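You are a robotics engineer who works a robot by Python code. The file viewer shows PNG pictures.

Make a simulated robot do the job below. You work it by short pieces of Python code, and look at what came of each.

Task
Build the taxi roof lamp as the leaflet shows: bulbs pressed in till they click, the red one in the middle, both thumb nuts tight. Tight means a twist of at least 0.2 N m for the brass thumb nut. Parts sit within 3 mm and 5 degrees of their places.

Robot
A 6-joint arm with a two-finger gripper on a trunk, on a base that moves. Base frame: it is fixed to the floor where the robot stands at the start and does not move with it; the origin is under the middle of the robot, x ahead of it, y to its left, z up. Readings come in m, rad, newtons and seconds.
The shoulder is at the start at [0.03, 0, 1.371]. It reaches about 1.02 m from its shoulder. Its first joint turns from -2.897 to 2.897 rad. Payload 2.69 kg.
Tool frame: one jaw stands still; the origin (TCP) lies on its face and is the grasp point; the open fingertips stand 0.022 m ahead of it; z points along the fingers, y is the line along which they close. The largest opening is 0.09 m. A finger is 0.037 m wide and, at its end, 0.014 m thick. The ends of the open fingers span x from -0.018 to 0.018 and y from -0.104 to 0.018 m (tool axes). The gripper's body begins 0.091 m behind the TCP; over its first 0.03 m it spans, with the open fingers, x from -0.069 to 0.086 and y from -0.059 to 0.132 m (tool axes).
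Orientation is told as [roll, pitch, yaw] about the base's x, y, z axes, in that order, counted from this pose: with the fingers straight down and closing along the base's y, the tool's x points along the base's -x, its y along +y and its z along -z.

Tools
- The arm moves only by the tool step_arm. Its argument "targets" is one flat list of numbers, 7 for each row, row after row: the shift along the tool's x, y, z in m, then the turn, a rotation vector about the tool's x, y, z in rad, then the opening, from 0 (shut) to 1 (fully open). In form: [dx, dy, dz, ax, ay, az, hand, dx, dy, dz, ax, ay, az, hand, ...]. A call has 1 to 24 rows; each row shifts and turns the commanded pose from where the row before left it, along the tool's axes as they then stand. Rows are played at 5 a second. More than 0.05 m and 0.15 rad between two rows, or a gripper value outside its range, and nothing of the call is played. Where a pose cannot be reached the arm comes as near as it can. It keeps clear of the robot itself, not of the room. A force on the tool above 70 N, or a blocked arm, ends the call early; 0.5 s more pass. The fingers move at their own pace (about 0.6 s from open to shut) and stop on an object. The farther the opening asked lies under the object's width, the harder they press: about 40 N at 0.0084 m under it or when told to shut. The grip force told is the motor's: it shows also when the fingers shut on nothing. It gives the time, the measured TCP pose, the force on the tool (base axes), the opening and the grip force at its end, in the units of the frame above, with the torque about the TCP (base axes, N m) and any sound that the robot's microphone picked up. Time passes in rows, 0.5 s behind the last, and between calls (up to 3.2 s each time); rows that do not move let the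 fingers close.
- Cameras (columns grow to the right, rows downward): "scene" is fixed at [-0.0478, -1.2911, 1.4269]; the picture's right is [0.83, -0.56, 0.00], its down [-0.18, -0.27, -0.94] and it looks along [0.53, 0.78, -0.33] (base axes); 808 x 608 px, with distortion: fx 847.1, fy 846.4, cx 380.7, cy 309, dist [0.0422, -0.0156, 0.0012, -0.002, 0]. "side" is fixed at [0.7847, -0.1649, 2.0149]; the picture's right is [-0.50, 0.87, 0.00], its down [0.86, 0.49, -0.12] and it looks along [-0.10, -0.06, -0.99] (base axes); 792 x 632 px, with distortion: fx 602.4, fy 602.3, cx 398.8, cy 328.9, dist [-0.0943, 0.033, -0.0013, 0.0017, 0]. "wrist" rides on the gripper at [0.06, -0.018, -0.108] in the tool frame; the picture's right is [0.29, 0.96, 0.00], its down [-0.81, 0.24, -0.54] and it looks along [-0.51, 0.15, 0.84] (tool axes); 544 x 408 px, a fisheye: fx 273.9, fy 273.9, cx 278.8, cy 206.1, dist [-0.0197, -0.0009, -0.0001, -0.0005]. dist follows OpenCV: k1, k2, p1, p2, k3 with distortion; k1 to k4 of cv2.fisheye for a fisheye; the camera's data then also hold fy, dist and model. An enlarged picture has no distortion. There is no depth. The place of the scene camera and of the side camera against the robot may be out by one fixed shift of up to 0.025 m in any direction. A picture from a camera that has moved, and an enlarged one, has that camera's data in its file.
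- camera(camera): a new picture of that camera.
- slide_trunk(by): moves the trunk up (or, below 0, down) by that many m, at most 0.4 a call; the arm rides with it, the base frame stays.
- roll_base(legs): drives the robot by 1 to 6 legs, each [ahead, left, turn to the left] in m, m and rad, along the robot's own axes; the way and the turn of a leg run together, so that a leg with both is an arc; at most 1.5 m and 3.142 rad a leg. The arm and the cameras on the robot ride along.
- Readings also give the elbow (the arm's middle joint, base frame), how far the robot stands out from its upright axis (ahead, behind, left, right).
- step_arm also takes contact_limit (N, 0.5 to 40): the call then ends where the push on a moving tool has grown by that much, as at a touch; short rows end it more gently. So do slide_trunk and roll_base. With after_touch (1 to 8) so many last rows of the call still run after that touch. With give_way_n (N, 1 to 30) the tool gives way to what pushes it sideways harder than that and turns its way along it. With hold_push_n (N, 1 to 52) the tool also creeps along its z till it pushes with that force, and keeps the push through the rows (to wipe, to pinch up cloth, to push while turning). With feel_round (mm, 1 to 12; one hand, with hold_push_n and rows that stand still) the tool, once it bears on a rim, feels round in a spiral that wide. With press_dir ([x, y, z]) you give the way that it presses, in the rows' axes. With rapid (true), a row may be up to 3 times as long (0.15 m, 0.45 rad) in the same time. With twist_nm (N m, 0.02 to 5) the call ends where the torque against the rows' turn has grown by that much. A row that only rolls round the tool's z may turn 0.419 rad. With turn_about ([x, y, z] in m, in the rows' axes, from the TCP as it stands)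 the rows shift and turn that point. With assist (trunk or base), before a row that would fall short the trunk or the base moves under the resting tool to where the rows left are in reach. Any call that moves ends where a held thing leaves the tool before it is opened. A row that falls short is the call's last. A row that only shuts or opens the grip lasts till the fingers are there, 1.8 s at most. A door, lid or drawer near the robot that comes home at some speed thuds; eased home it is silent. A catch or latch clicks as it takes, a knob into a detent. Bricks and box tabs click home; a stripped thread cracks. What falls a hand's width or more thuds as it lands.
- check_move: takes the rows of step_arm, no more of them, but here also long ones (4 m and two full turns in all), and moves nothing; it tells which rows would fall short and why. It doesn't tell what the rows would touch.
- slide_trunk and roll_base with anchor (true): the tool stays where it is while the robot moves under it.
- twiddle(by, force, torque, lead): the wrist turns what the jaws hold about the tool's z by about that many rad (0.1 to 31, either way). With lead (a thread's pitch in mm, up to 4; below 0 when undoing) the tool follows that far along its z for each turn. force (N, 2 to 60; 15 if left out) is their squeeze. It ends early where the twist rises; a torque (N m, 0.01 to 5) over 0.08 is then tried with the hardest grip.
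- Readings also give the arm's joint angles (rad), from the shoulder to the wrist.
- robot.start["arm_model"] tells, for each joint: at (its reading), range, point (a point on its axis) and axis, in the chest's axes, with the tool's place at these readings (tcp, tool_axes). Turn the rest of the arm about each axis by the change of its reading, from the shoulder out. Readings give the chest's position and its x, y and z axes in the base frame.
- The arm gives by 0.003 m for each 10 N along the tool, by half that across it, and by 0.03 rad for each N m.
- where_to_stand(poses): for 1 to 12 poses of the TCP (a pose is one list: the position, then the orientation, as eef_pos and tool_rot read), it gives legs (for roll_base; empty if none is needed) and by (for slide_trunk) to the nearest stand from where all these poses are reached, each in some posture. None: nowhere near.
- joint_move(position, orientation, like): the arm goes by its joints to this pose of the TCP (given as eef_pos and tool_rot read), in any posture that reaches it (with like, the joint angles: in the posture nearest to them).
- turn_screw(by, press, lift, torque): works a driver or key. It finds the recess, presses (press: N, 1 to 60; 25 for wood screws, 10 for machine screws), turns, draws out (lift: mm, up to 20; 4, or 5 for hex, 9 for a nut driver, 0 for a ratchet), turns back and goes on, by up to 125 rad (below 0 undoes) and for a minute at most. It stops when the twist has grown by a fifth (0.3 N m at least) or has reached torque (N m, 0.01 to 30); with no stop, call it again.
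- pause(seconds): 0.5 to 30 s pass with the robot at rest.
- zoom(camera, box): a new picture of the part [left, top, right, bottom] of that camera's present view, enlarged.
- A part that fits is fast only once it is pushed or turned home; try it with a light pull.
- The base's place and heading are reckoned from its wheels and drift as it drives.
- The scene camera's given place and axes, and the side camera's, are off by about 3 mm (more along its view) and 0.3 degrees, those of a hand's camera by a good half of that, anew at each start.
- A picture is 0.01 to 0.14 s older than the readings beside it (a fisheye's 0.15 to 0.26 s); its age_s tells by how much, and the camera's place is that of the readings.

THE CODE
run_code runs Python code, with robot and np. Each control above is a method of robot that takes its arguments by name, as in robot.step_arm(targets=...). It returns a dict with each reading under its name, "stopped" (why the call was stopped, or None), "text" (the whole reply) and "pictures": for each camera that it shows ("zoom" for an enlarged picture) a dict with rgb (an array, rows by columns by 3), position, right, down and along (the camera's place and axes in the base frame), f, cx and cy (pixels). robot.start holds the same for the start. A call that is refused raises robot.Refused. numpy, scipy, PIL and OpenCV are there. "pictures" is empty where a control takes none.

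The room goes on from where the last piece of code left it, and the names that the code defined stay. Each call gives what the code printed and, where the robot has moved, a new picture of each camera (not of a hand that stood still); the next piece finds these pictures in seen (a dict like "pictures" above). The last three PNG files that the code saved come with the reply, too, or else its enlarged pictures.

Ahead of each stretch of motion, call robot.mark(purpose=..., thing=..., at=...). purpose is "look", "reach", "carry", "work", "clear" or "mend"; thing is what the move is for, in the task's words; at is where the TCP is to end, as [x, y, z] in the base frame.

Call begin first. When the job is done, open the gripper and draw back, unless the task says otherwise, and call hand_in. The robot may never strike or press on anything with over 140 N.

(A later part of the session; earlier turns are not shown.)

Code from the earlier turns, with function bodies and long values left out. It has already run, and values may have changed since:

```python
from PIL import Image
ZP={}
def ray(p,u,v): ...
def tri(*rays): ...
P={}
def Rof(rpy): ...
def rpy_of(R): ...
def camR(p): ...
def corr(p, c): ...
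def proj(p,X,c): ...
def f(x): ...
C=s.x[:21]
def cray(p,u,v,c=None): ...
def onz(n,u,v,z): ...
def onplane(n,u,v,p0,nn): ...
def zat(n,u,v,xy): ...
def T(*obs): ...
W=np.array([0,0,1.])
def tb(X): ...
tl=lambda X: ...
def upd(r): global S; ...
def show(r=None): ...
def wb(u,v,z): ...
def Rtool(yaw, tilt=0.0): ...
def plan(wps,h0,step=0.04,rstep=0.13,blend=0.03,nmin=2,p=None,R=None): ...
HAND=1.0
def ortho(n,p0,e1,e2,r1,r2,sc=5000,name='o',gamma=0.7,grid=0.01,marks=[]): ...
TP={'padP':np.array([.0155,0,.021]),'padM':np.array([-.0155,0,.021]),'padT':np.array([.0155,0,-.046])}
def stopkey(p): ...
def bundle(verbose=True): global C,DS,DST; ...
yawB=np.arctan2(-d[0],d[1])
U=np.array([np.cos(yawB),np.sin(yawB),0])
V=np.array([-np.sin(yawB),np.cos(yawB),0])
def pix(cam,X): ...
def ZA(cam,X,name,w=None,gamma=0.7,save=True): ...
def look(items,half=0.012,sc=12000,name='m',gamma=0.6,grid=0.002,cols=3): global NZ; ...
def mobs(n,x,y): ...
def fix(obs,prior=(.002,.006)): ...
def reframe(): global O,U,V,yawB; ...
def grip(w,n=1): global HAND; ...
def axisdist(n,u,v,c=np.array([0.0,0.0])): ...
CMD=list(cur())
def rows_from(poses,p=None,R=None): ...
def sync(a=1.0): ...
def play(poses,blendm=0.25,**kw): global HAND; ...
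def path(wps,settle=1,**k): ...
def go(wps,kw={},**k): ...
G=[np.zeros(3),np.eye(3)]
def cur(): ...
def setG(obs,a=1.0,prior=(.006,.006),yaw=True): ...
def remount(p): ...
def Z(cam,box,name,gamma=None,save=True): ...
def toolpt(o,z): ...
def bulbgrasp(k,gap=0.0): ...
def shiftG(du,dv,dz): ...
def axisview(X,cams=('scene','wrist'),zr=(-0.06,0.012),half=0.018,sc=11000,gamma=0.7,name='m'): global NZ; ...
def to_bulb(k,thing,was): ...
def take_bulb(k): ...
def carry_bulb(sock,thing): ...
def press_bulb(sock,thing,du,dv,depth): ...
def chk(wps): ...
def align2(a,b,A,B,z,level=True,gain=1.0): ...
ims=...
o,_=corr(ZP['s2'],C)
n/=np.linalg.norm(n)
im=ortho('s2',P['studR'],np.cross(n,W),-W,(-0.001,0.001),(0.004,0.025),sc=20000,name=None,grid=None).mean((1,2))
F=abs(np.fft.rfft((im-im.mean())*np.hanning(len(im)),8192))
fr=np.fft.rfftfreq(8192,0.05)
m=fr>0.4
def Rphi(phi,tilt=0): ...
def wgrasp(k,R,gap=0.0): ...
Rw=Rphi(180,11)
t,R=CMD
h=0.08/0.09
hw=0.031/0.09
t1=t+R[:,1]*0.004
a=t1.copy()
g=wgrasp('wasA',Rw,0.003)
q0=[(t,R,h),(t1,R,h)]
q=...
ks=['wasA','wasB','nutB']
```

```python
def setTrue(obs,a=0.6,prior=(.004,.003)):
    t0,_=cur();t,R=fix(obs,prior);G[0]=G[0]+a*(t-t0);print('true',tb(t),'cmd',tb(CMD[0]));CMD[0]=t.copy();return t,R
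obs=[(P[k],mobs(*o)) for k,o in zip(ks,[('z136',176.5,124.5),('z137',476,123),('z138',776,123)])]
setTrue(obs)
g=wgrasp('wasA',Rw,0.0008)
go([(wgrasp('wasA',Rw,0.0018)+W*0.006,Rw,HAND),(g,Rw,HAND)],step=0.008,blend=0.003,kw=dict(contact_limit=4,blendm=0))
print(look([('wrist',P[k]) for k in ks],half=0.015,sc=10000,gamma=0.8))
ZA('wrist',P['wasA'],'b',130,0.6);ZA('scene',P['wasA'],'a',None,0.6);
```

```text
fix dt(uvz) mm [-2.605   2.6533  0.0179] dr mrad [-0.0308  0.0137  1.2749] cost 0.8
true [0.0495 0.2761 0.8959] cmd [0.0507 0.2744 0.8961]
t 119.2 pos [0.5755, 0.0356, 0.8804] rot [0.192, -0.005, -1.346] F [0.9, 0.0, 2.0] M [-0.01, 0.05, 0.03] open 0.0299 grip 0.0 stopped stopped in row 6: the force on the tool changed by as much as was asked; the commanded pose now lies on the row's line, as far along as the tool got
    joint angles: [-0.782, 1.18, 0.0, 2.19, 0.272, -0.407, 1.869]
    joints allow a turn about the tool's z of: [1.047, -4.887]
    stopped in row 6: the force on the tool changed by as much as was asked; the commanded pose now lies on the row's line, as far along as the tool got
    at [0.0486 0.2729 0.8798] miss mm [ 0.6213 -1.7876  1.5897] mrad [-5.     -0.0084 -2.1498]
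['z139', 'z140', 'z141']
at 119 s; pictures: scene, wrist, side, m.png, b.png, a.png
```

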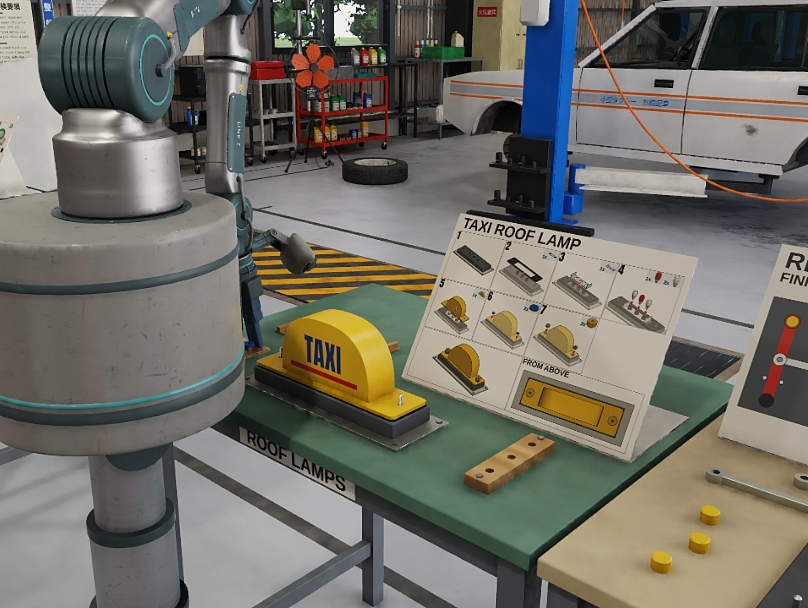

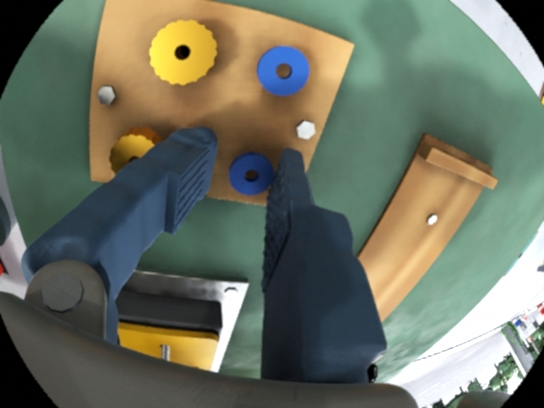

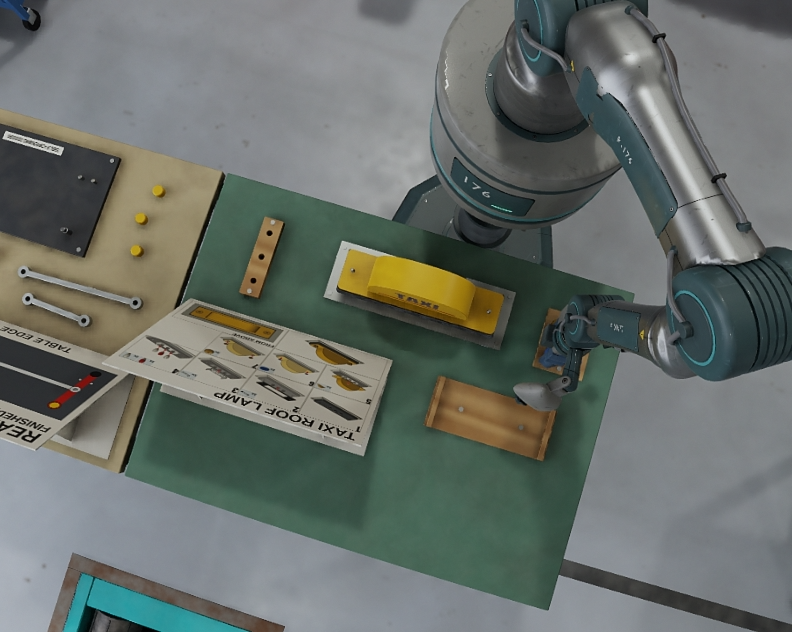

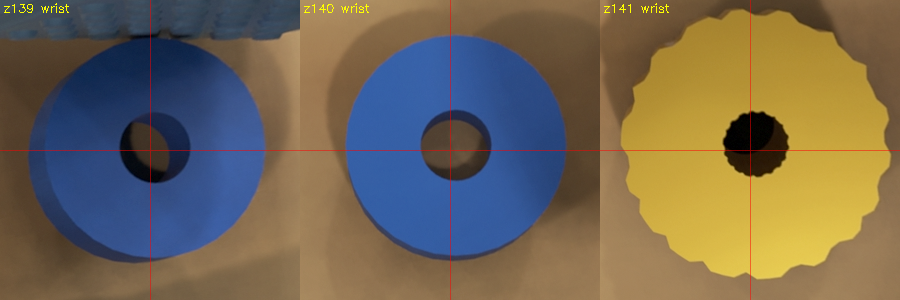

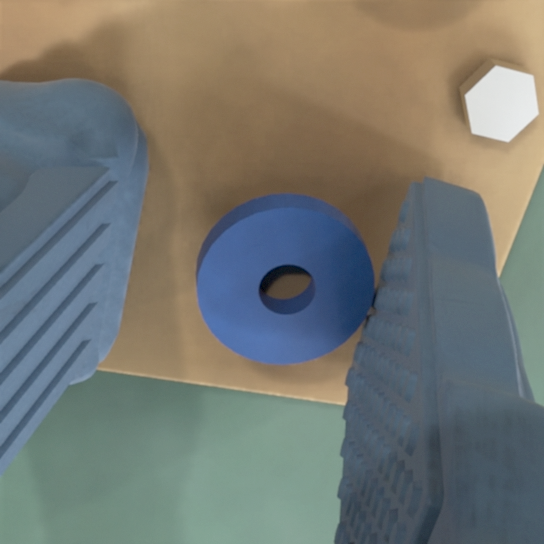

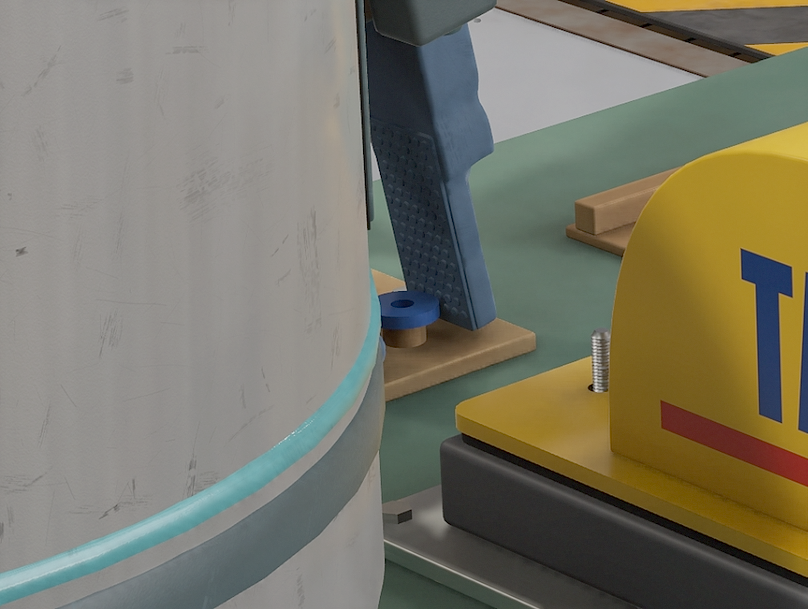

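```python
print(look([('wrist',P['nutA']),('wrist',P['trayBolt']),('side',P['nutA'])],half=0.025,sc=6000,gamma=0.7))
ZA('wrist',P['nutA'],'b',130,0.6);
t,R=cur();print(proj(ZP['a'],t+R@TP['padM'],C),tb(t+R@TP['padM']))
```

```text
['z142', 'z143', 'z144']
[477.0285 330.1692] [0.0526 0.2574 0.859 ]
at 119 s; pictures: m.png, b.png
```

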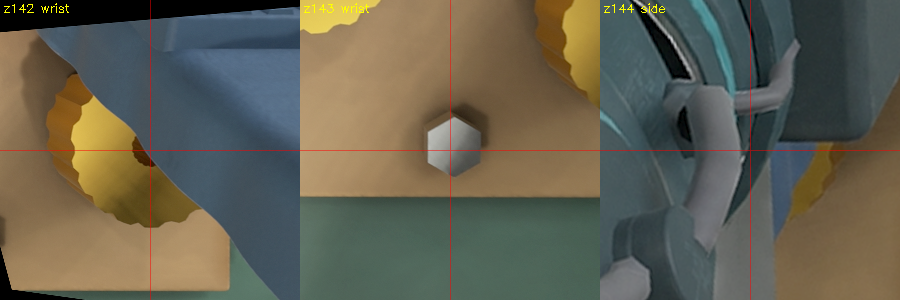

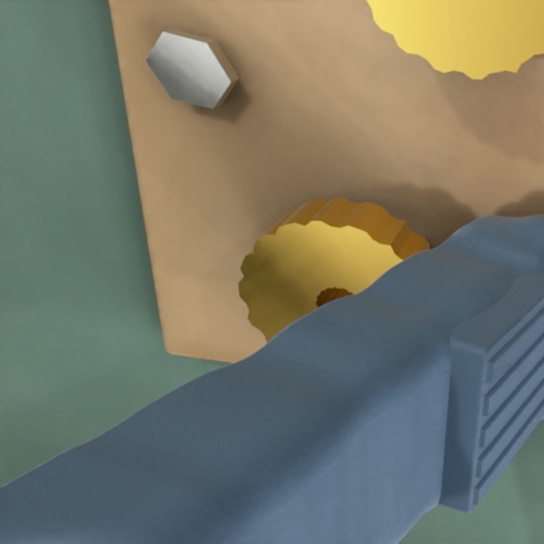

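```python
grip(0.0165,1)
print(look([('wrist',P[k]) for k in ks],half=0.015,sc=10000,gamma=0.7))
ZA('wrist',P['wasA'],'b',130,0.6);ZA('scene',P['wasA'],'a',None,0.6);
```

```text
t 119.8 pos [0.576, 0.0357, 0.8801] rot [0.191, -0.007, -1.344] F [-0.2, 0.1, 0.8] M [0.0, 0.03, 0.04] open 0.0202 grip 18.1 stopped None
    mean force: [0.03, -0.31, 0.65]
    joint angles: [-0.78, 1.18, 0.0, 2.189, 0.274, -0.403, 1.866]
    joints allow a turn about the tool's z of: [1.047, -4.887]
['z145', 'z146', 'z147']
at 120 s; pictures: scene, wrist, side, m.png, b.png, a.png
```

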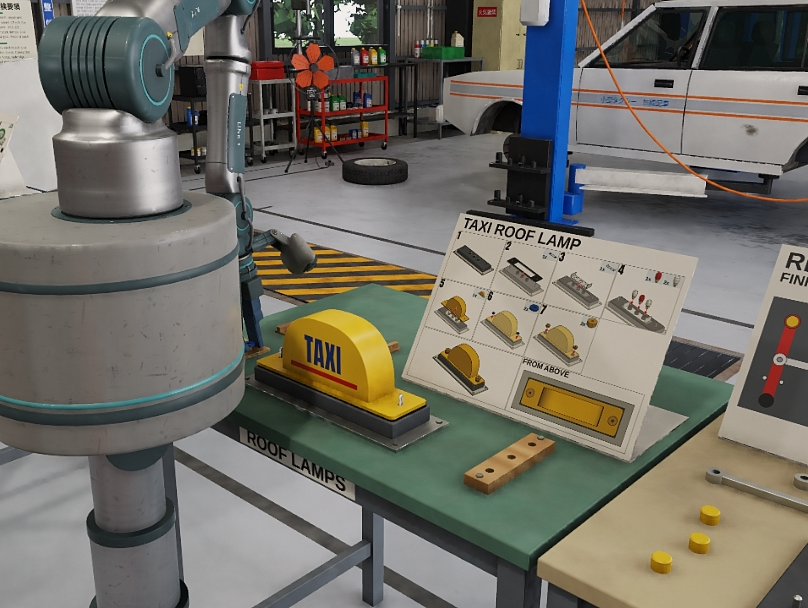

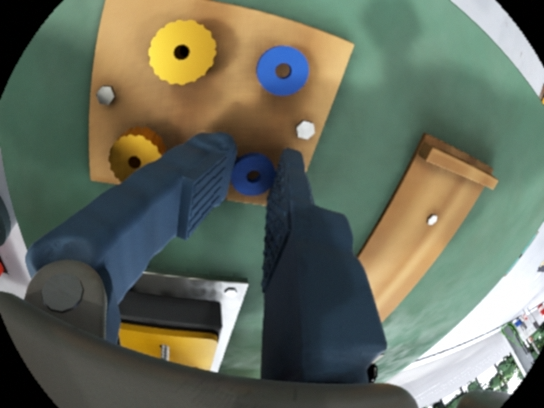

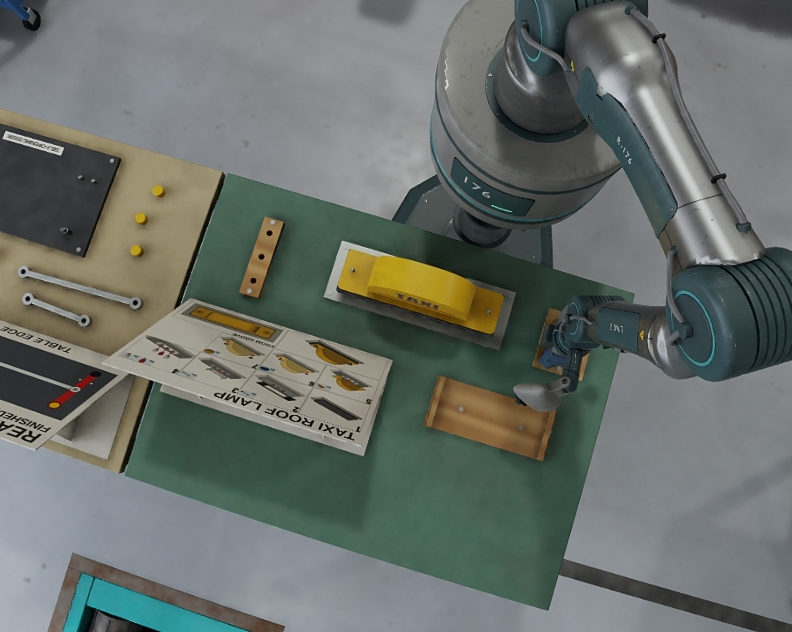

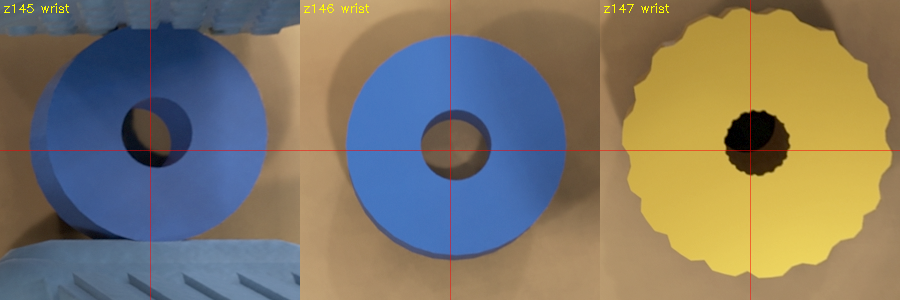

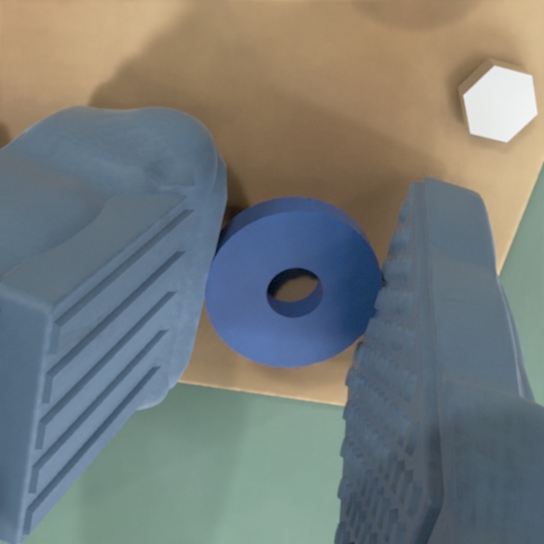

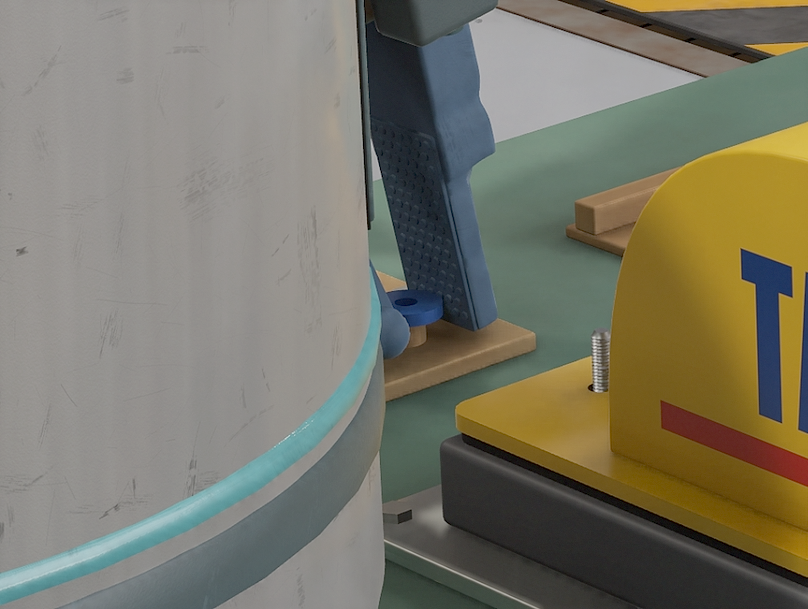

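```python
WT=toolpt(mobs('z145',157,132.5),P['wasA'][2]);print(WT)
shiftG(-0.4,0.5,0)
t,R=CMD
tg=P['studL']+W*0.007-Rw@WT
robot.mark(purpose='carry',thing='washer',at=list(tg-W*0.013))
q=path([(t*[1,1,0]+W*0.945,Rw,HAND),(tg*[1,1,0]+W*0.95,Rw,HAND),(tg,Rw,HAND)],step=0.03,blend=0.025,settle=2)
print(robot.check_move(targets=rows_from(q))['text'].split('\n')[0])
play(q)
def overstud(k,Q,others):
    t,R=cur()
    print(look([('wrist',t+R@Q),('wrist',P[k])]+[('wrist',P[o]) for o in others],half=0.015,sc=10000,gamma=0.7))
    p=ZA('scene',P[k],'a',None,0.7);print(proj(p,t+R@TP['padM'],C),tb(t+R@Q))
overstud('studL',WT,['plBL','plFL','gb2','gb1'])
```

```text
[ 0.0012 -0.0112  0.0105]
every row is in reach
t 122.2 pos [0.567, -0.1059, 0.9271] rot [0.193, -0.004, -1.344] F [0.0, -0.1, 0.0] M [-0.01, 0.02, -0.03] open 0.0202 grip 17.7 stopped None
    mean force: [-0.49, -0.16, -0.35]
    joint angles: [-0.396, 1.103, 0.0, 2.477, 0.061, -0.63, 1.689]
    joints allow a turn about the tool's z of: [1.222, -3.316]
    at [0.0081 0.1374 0.9265] miss mm [-0.8244  3.2387 -0.2925] mrad [-4.0001 -1.0135 -0.1478]
['z148', 'z149', 'z150', 'z151', 'z152', 'z153']
[467.5627 309.2598] [-0.0009  0.1386  0.914 ]
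at 122 s; pictures: scene, wrist, side, m.png, a.png
```

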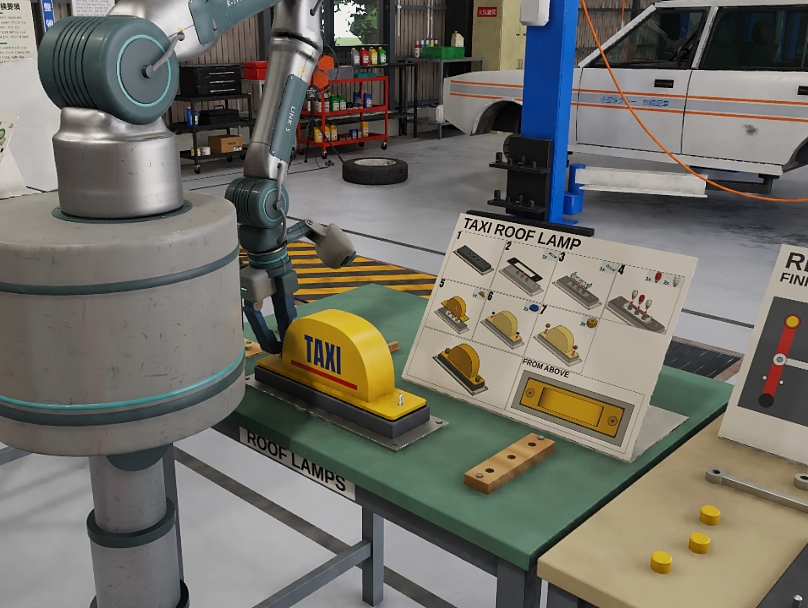

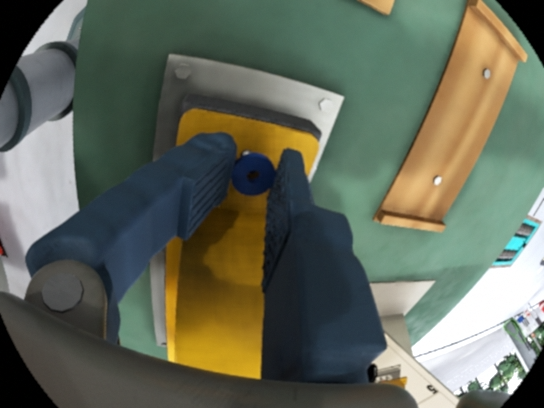

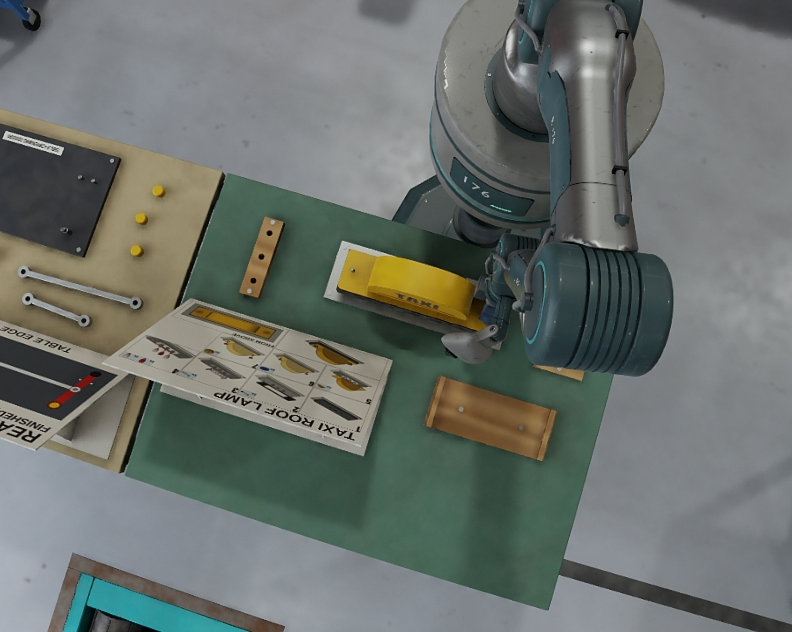

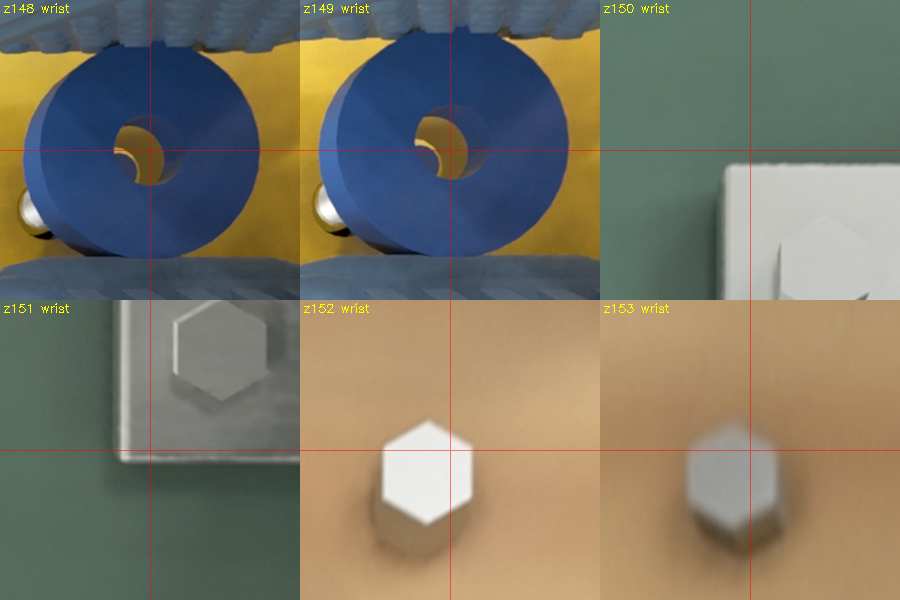

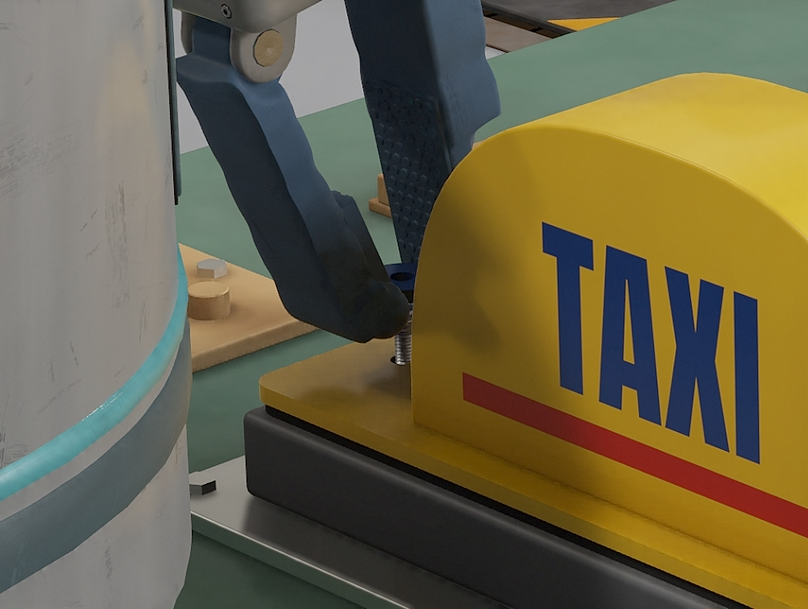

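```python
obs=[(P[k],mobs(*o)) for k,o in [('plBL',('z150',725,164)),('plFL',('z151',120,461)),('gb2',('z152',427.5,472.5)),('gb1',('z153',732,476)),('studL',('z149',411,168))]]
t,R=setTrue(obs)
print(tb(t+R@WT)-tb(P['studL']),proj(ZP['a'],t+R@WT,C))
print(look([('scene',t+R@WT)],half=0.015,sc=10000,gamma=0.4,cols=1))
```

```text
fix dt(uvz) mm [ 1.5318 -3.0887  1.2893] dr mrad [3.9227 3.0229 3.9003] cost 9.1
true [0.0096 0.1344 0.9278] cmd [0.0087 0.135  0.9267]
[0.0007 0.0001 0.008 ] [403.8108 276.1625]
['z154']
at 122 s; pictures: m.png
```

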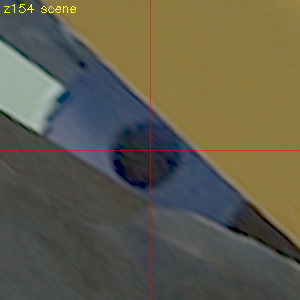

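```python
t,R=CMD;t2=t-U*0.0004-V*0.0001
play([(t2-W*d,R,HAND) for d in (0.002,0.004,0.006,0.0085,0.011,0.013)],contact_limit=3,blendm=0)
t,R=cur();print(look([('wrist',t+R@WT)],half=0.015,sc=10000,gamma=0.6,cols=1));ZA('scene',P['studL'],'a',None,0.6);
```

```text
t 123.9 pos [0.566, -0.1075, 0.9147] rot [0.193, -0.004, -1.344] F [0.2, 0.2, 0.3] M [0.0, 0.03, 0.03] open 0.0202 grip 17.6 stopped None
    joint angles: [-0.393, 1.143, 0.0, 2.456, 0.058, -0.649, 1.689]
    joints allow a turn about the tool's z of: [1.222, -3.316]
    at [0.0077 0.1343 0.9149] miss mm [-1.5471  0.0015  0.0843] mrad [-3.0001 -0.7601 -0.1109]
['z155']
at 124 s; pictures: scene, wrist, side, m.png, a.png
```

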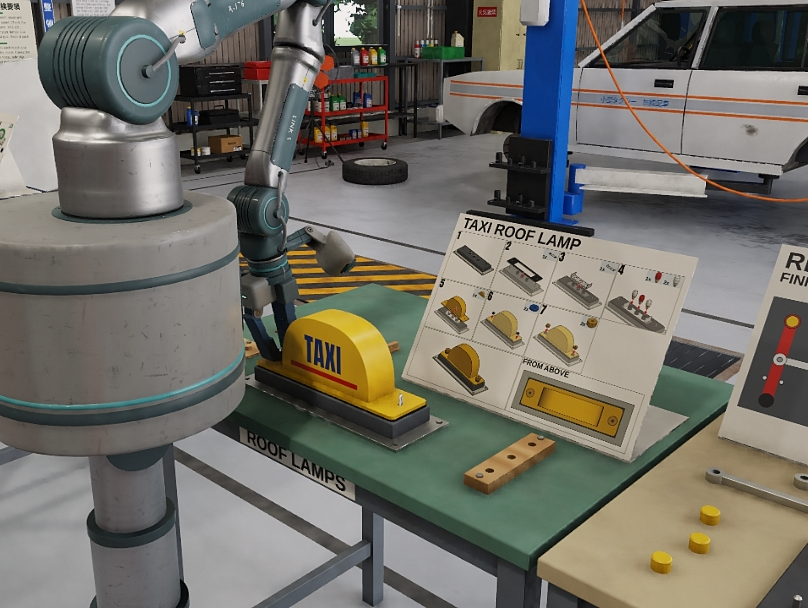

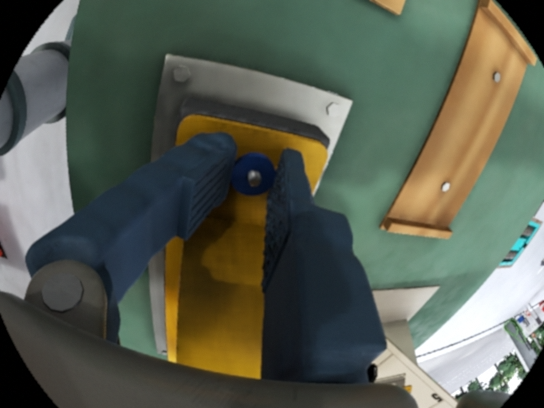

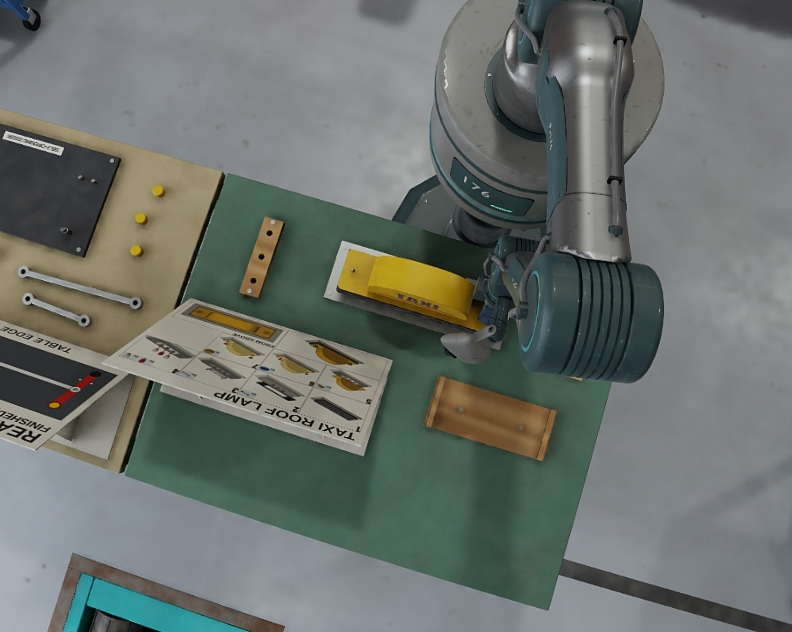

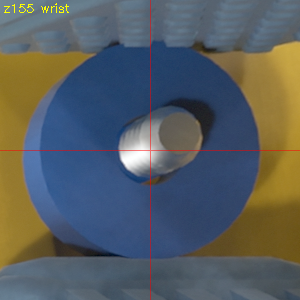

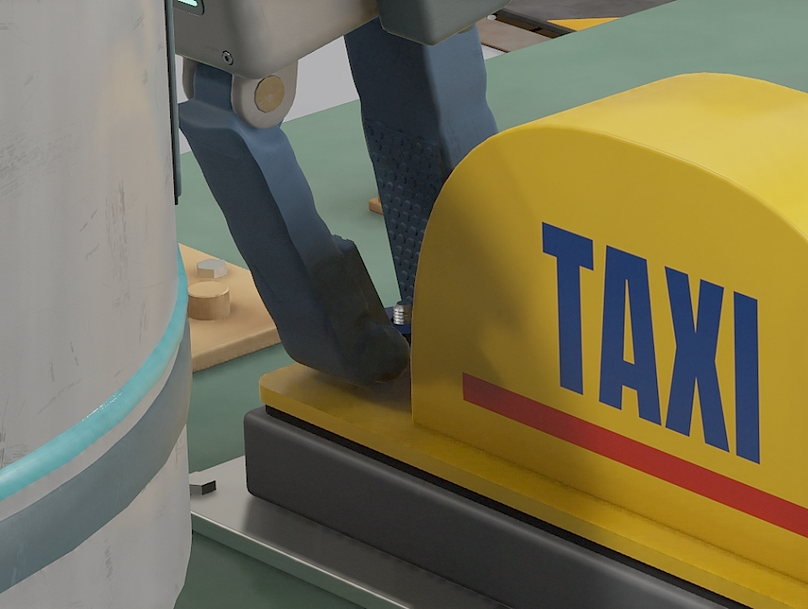

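```python
t,R=CMD;h=0.027/0.09
robot.mark(purpose='clear',thing='washer',at=list(t+W*0.035))
play([(t,R,h),(t+U*0.0015+W*0.0005,R,h)],blendm=0)
print(look([('wrist',P['studL']*[1,1,0]+W*0.8945)],half=0.015,sc=10000,gamma=0.6,cols=1));ZA('scene',P['studL'],'a',None,0.6);
```

```text
t 125.1 pos [0.5691, -0.1068, 0.915] rot [0.191, -0.004, -1.344] F [-0.1, 0.5, -0.3] M [-0.02, -0.01, -0.04] open 0.0262 grip 0.1 stopped None
    joint angles: [-0.393, 1.141, 0.0, 2.45, 0.059, -0.641, 1.688]
    joints allow a turn about the tool's z of: [1.222, -3.316]
    at [0.0108 0.1342 0.9152] miss mm [ 0.1309 -0.0139 -0.1157] mrad [-2.9999  1.2399 -0.1159]
['z156']
at 125 s; pictures: scene, wrist, side, m.png, a.png
```

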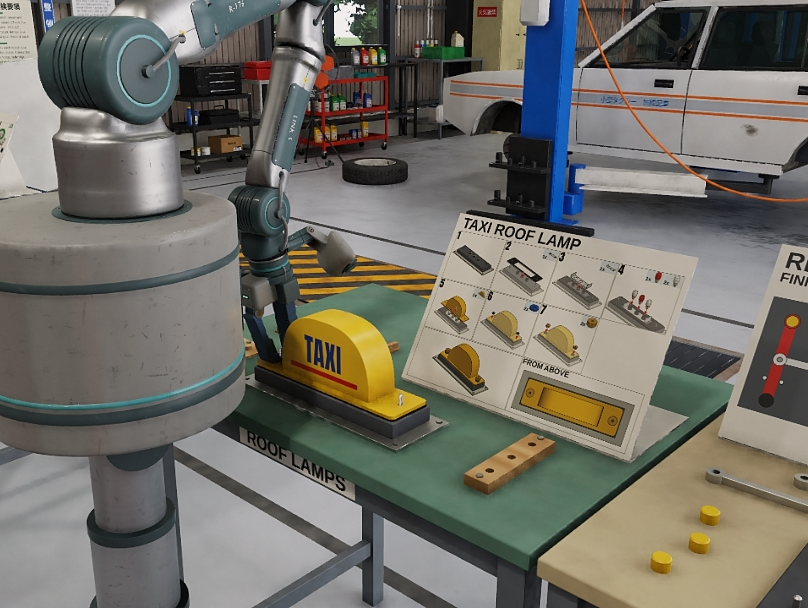

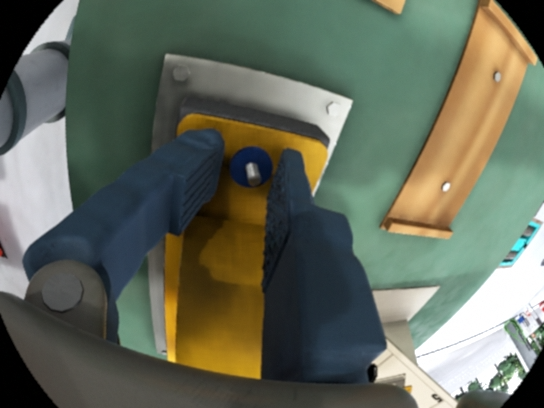

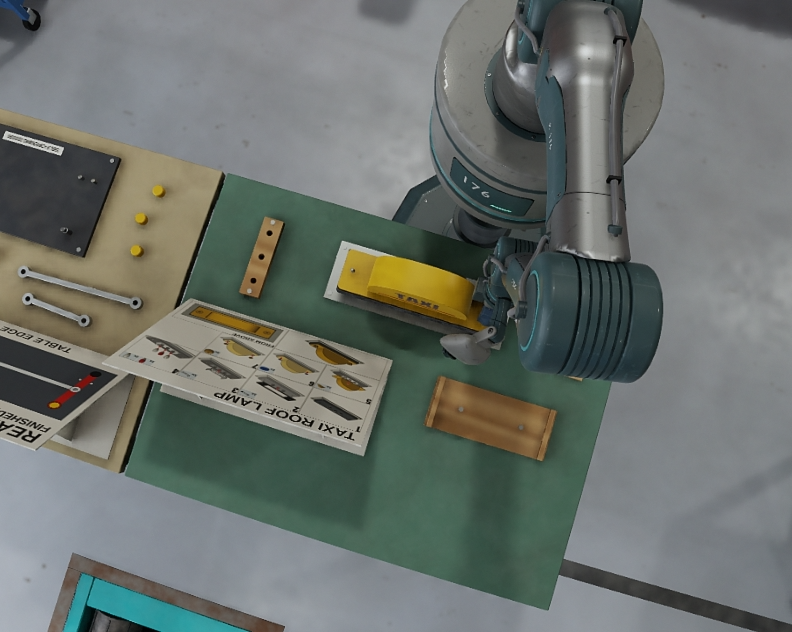

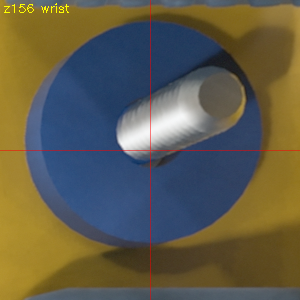

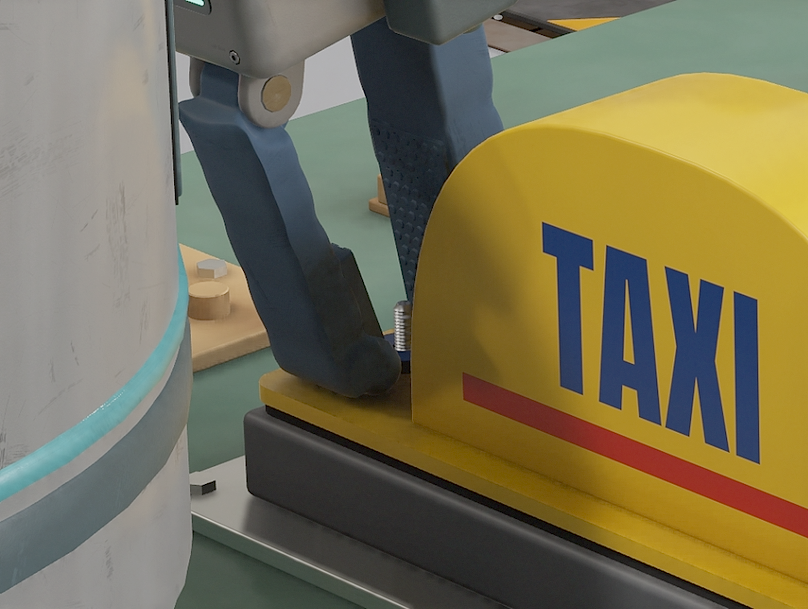

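```python
def wgrasp(k,R,gap=0.0):
    e=R[:,1]*[1,1,0];e/=np.linalg.norm(e)
    return P[k]+e*(0.011+gap)-R[:,2]*0.0135
Rw2=Rphi(258,11);hw=0.0295/0.09
t,R=CMD;g=wgrasp('wasB',Rw2,0.002)
robot.mark(purpose='reach',thing='washer',at=list(wgrasp('wasB',Rw2)))
q=path([(t*[1,1,0]+W*0.948,R,HAND),(wb(0.02,0.2,0.95),Rphi(195,11),hw),(g*[1,1,0]+W*0.925,Rw2,hw),(g+W*0.017,Rw2,hw)],step=0.03,rstep=0.145,blend=0.02,settle=2)
print(robot.check_move(targets=rows_from(q))['text'].split('\n')[0])
play(q,blendm=0.1)
ks=['wasB','nutB','nutA']
print(look([('wrist',P[k]) for k in ks],half=0.015,sc=10000,gamma=0.8));ZA('scene',P['studL'],'a',None,0.6);
```

```text
every row is in reach
t 128.4 pos [0.5518, 0.0968, 0.8949] rot [0.195, -0.001, 0.018] F [-1.3, 0.2, 0.0] M [0.01, -0.04, 0.0] open 0.0295 grip 0.0 stopped None
    mean force: [0.31, -0.08, 0.12]
    joint angles: [-0.78, 1.131, 0.0, 2.136, -0.492, -0.3, 1.25]
    joints allow a turn about the tool's z of: [1.745, -4.189]
    at [0.0398 0.3365 0.8951] miss mm [-0.7333 -0.4654 -2.2203] mrad [ 2.7404 -1.6041  0.4949]
['z157', 'z158', 'z159']
at 128 s; pictures: scene, wrist, side, m.png, a.png
```

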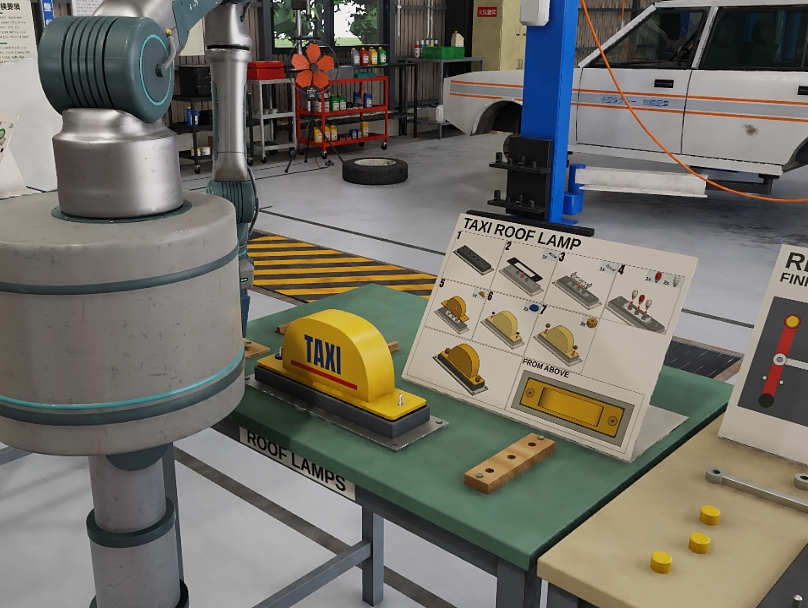

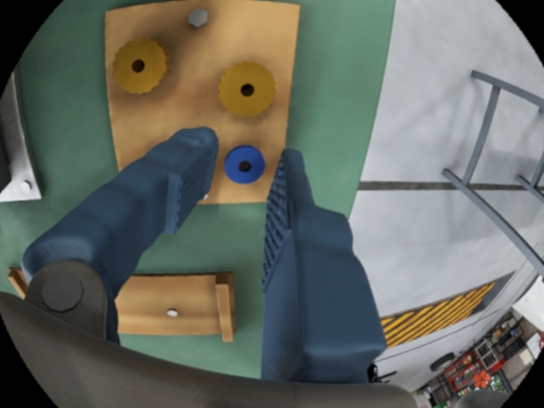

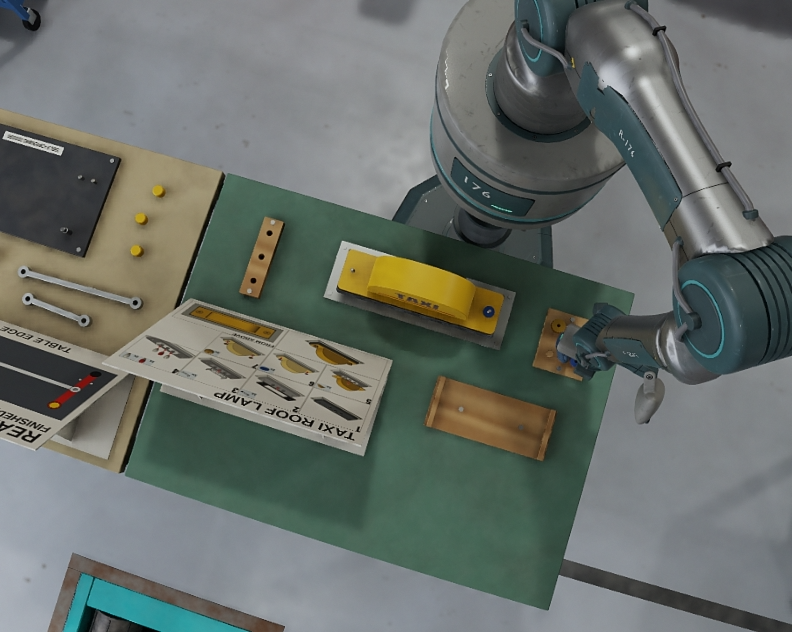

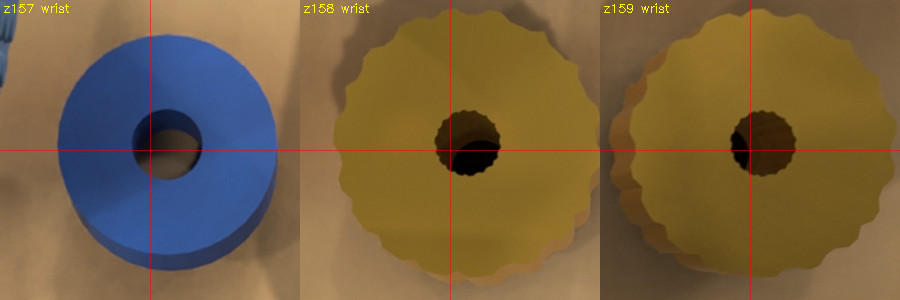

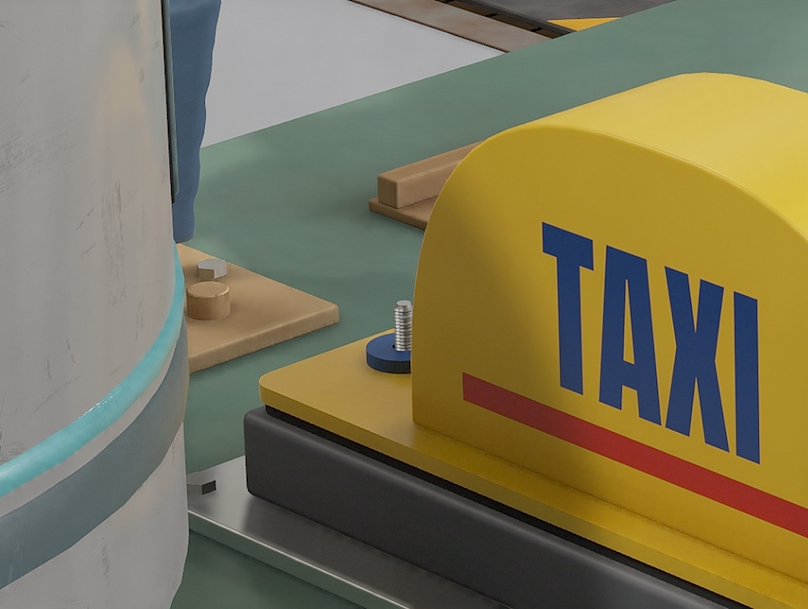

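```python
obs=[(P[k],mobs(*o)) for k,o in zip(ks,[('z157',167,144.5),('z158',467.5,143),('z159',763.5,143.5)])]
setTrue(obs)
g=wgrasp('wasB',Rw2,0.0003)+W*0.0002
go([(wgrasp('wasB',Rw2,0.0013)+W*0.006,Rw2,HAND),(g,Rw2,HAND)],step=0.008,blend=0.003,settle=0,kw=dict(contact_limit=4,blendm=0))
if abs(cur()[0][2]-g[2])<0.0025: grip(0.0165,1)
print(look([('wrist',P[k]) for k in ks],half=0.015,sc=10000,gamma=0.8))
ZA('wrist',P['wasB'],'b',130,0.6);
```

```text
fix dt(uvz) mm [-0.8021  1.685   0.5828] dr mrad [-0.5497  0.7558  0.8849] cost 0.6
true [0.039  0.3382 0.8956] cmd [0.0405 0.3369 0.8971]
t 129.6 pos [0.5542, 0.0955, 0.8811] rot [0.198, 0.001, 0.017] F [-0.3, -0.1, -0.1] M [-0.01, 0.0, -0.02] open 0.0295 grip 0.1 stopped None
    joint angles: [-0.771, 1.169, 0.0, 2.112, -0.476, -0.314, 1.223]
    joints allow a turn about the tool's z of: [1.745, -4.189]
    at [0.0414 0.3357 0.8816] miss mm [1.1849 0.4017 1.1294] mrad [ 6.0902 -0.2737 -0.5097]
t 130.5 pos [0.554, 0.095, 0.8807] rot [0.191, -0.002, 0.018] F [0.0, -0.2, 0.3] M [-0.02, 0.02, -0.02] open 0.0201 grip 15.1 stopped None
    mean force: [-0.04, -0.03, 0.45]
    joint angles: [-0.775, 1.171, 0.0, 2.112, -0.463, -0.309, 1.213]
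    joints allow a turn about the tool's z of: [1.745, -4.189]
['z160', 'z161', 'z162']
at 130 s; pictures: scene, wrist, side, m.png, b.png
```

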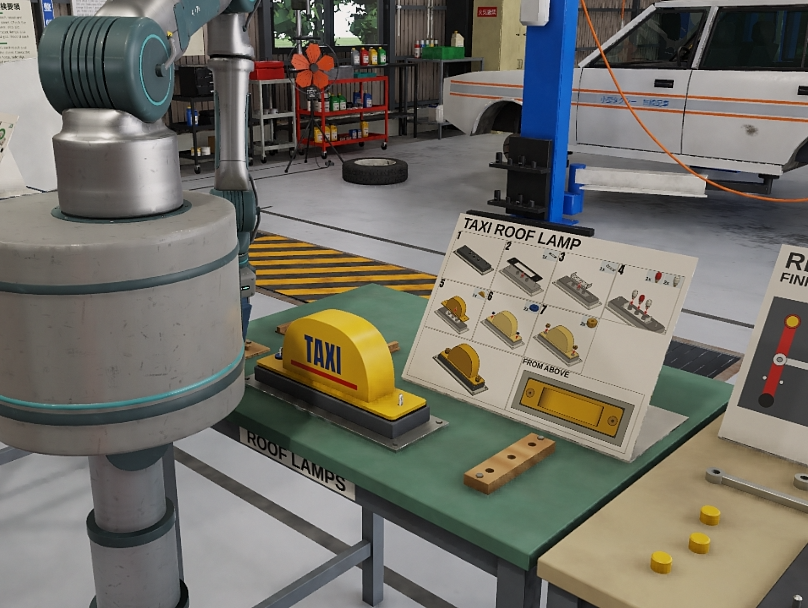

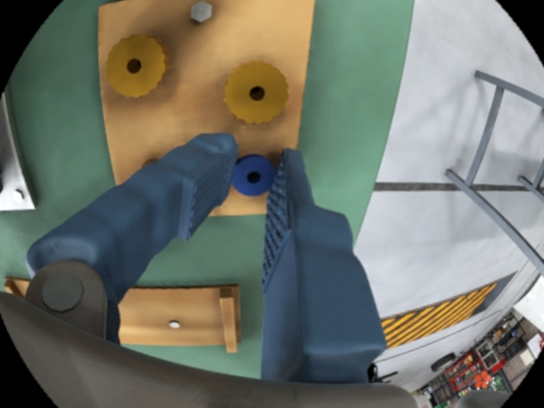

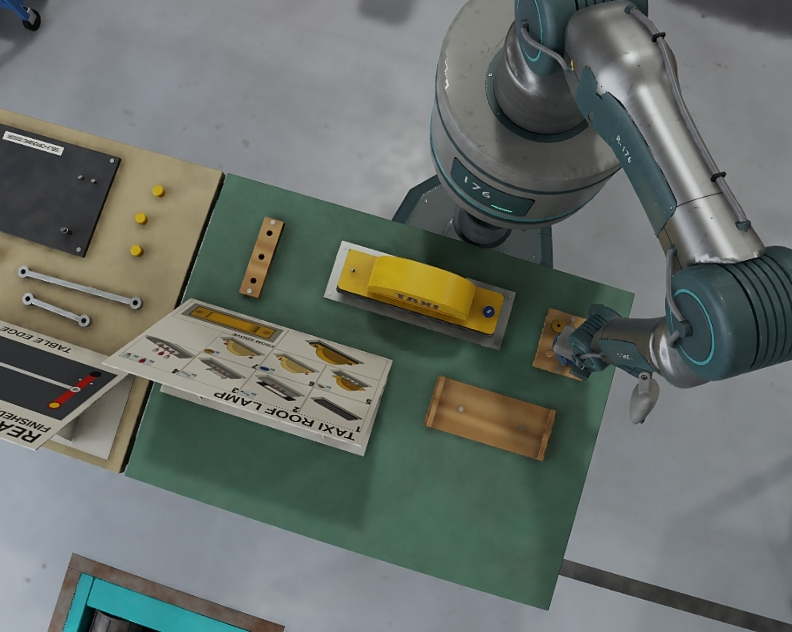

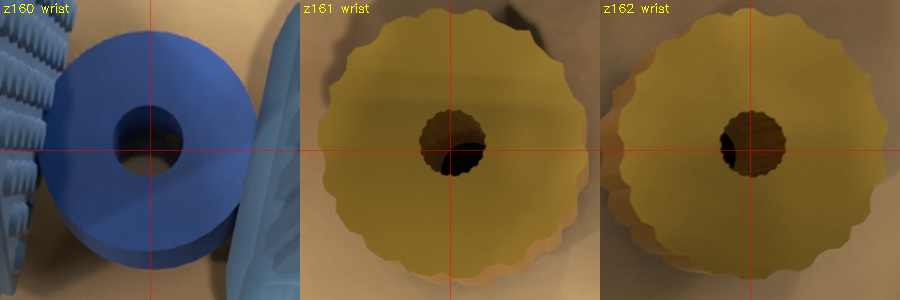

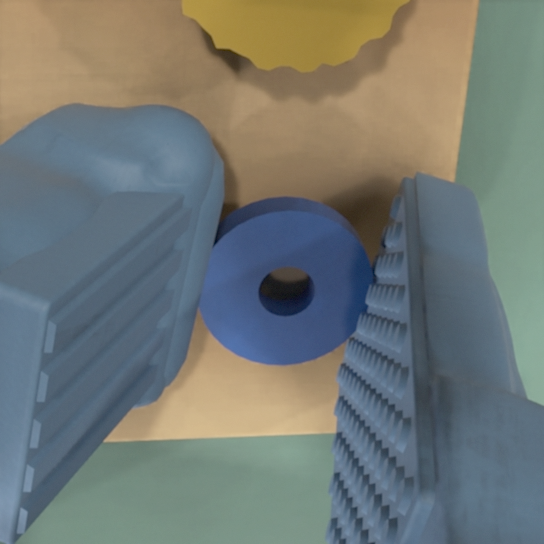

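```python
WT=toolpt(mobs('z160',148,140.5),P['wasB'][2]+0.0002);print(WT)
t,R=CMD;Rw3=Rphi(170,11)
tg=P['studR']+W*0.007-Rw3@WT
robot.mark(purpose='carry',thing='washer',at=list(tg-W*0.012))
q=path([(t+W*0.045,R,HAND),(wb(0.065,0.13,1.04),Rphi(215,11),HAND),(wb(0.045,-0.06,1.045),Rphi(180,11),HAND),(tg*[1,1,0]+W*1.0,Rw3,HAND),(tg,Rw3,HAND)],step=0.036,rstep=0.145,blend=0.03,settle=2)
print(len(q),robot.check_move(targets=rows_from(q[:24]))['text'].split('\n')[0])
for x in q: print(tb(x[0]),end=' ')
play(q,blendm=0.1)
overstud('studR',WT,['plBR','plFR','bb1'])
```

```text
[ 0.0001 -0.011   0.0121]
22 every row is in reach
[0.0402 0.3353 0.8946] [0.0406 0.3316 0.9205] [0.0436 0.3072 0.9412] [0.0473 0.2766 0.9582] [0.051  0.2461 0.9753] [0.0547 0.2155 0.9923] [0.0584 0.185  1.0093] [0.062  0.1544 1.0264] [0.0633 0.1224 1.0382] [0.0606 0.088  1.0411] [0.0569 0.053  1.042 ] [0.0532 0.018  1.0429] [ 0.0495 -0.017   1.0439] [ 0.0447 -0.0511  1.0428] [ 0.0346 -0.0815  1.0323] [ 0.0212 -0.1096  1.0159] [ 0.0109 -0.1311  0.9951] [ 0.0083 -0.1366  0.9635] [ 0.0083 -0.1366  0.9401] [ 0.0083 -0.1366  0.9284] [ 0.0083 -0.1366  0.9284] [ 0.0083 -0.1366  0.9284] t 135.6 pos [0.63, -0.3728, 0.93] rot [0.195, -0.002, -1.518] F [-0.9, 0.4, 0.2] M [0.0, 0.01, 0.03] open 0.0201 grip 15.6 stopped None
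    mean force: [0.11, 0.06, -0.05]
    joint angles: [0.487, 1.047, 0.0, 2.295, -0.265, -0.384, 1.286]
    joints allow a turn about the tool's z of: [1.745, -4.189]
    at [ 0.0098 -0.1376  0.9305] miss mm [ 1.5788 -1.0162  2.1485] mrad [-2.4924 -2.6212  0.3861]
['z163', 'z164', 'z165', 'z166', 'z167']
[491.9601 304.6539] [ 0.0015 -0.1361  0.9165]
at 136 s; pictures: scene, wrist, side, m.png, a.png
```

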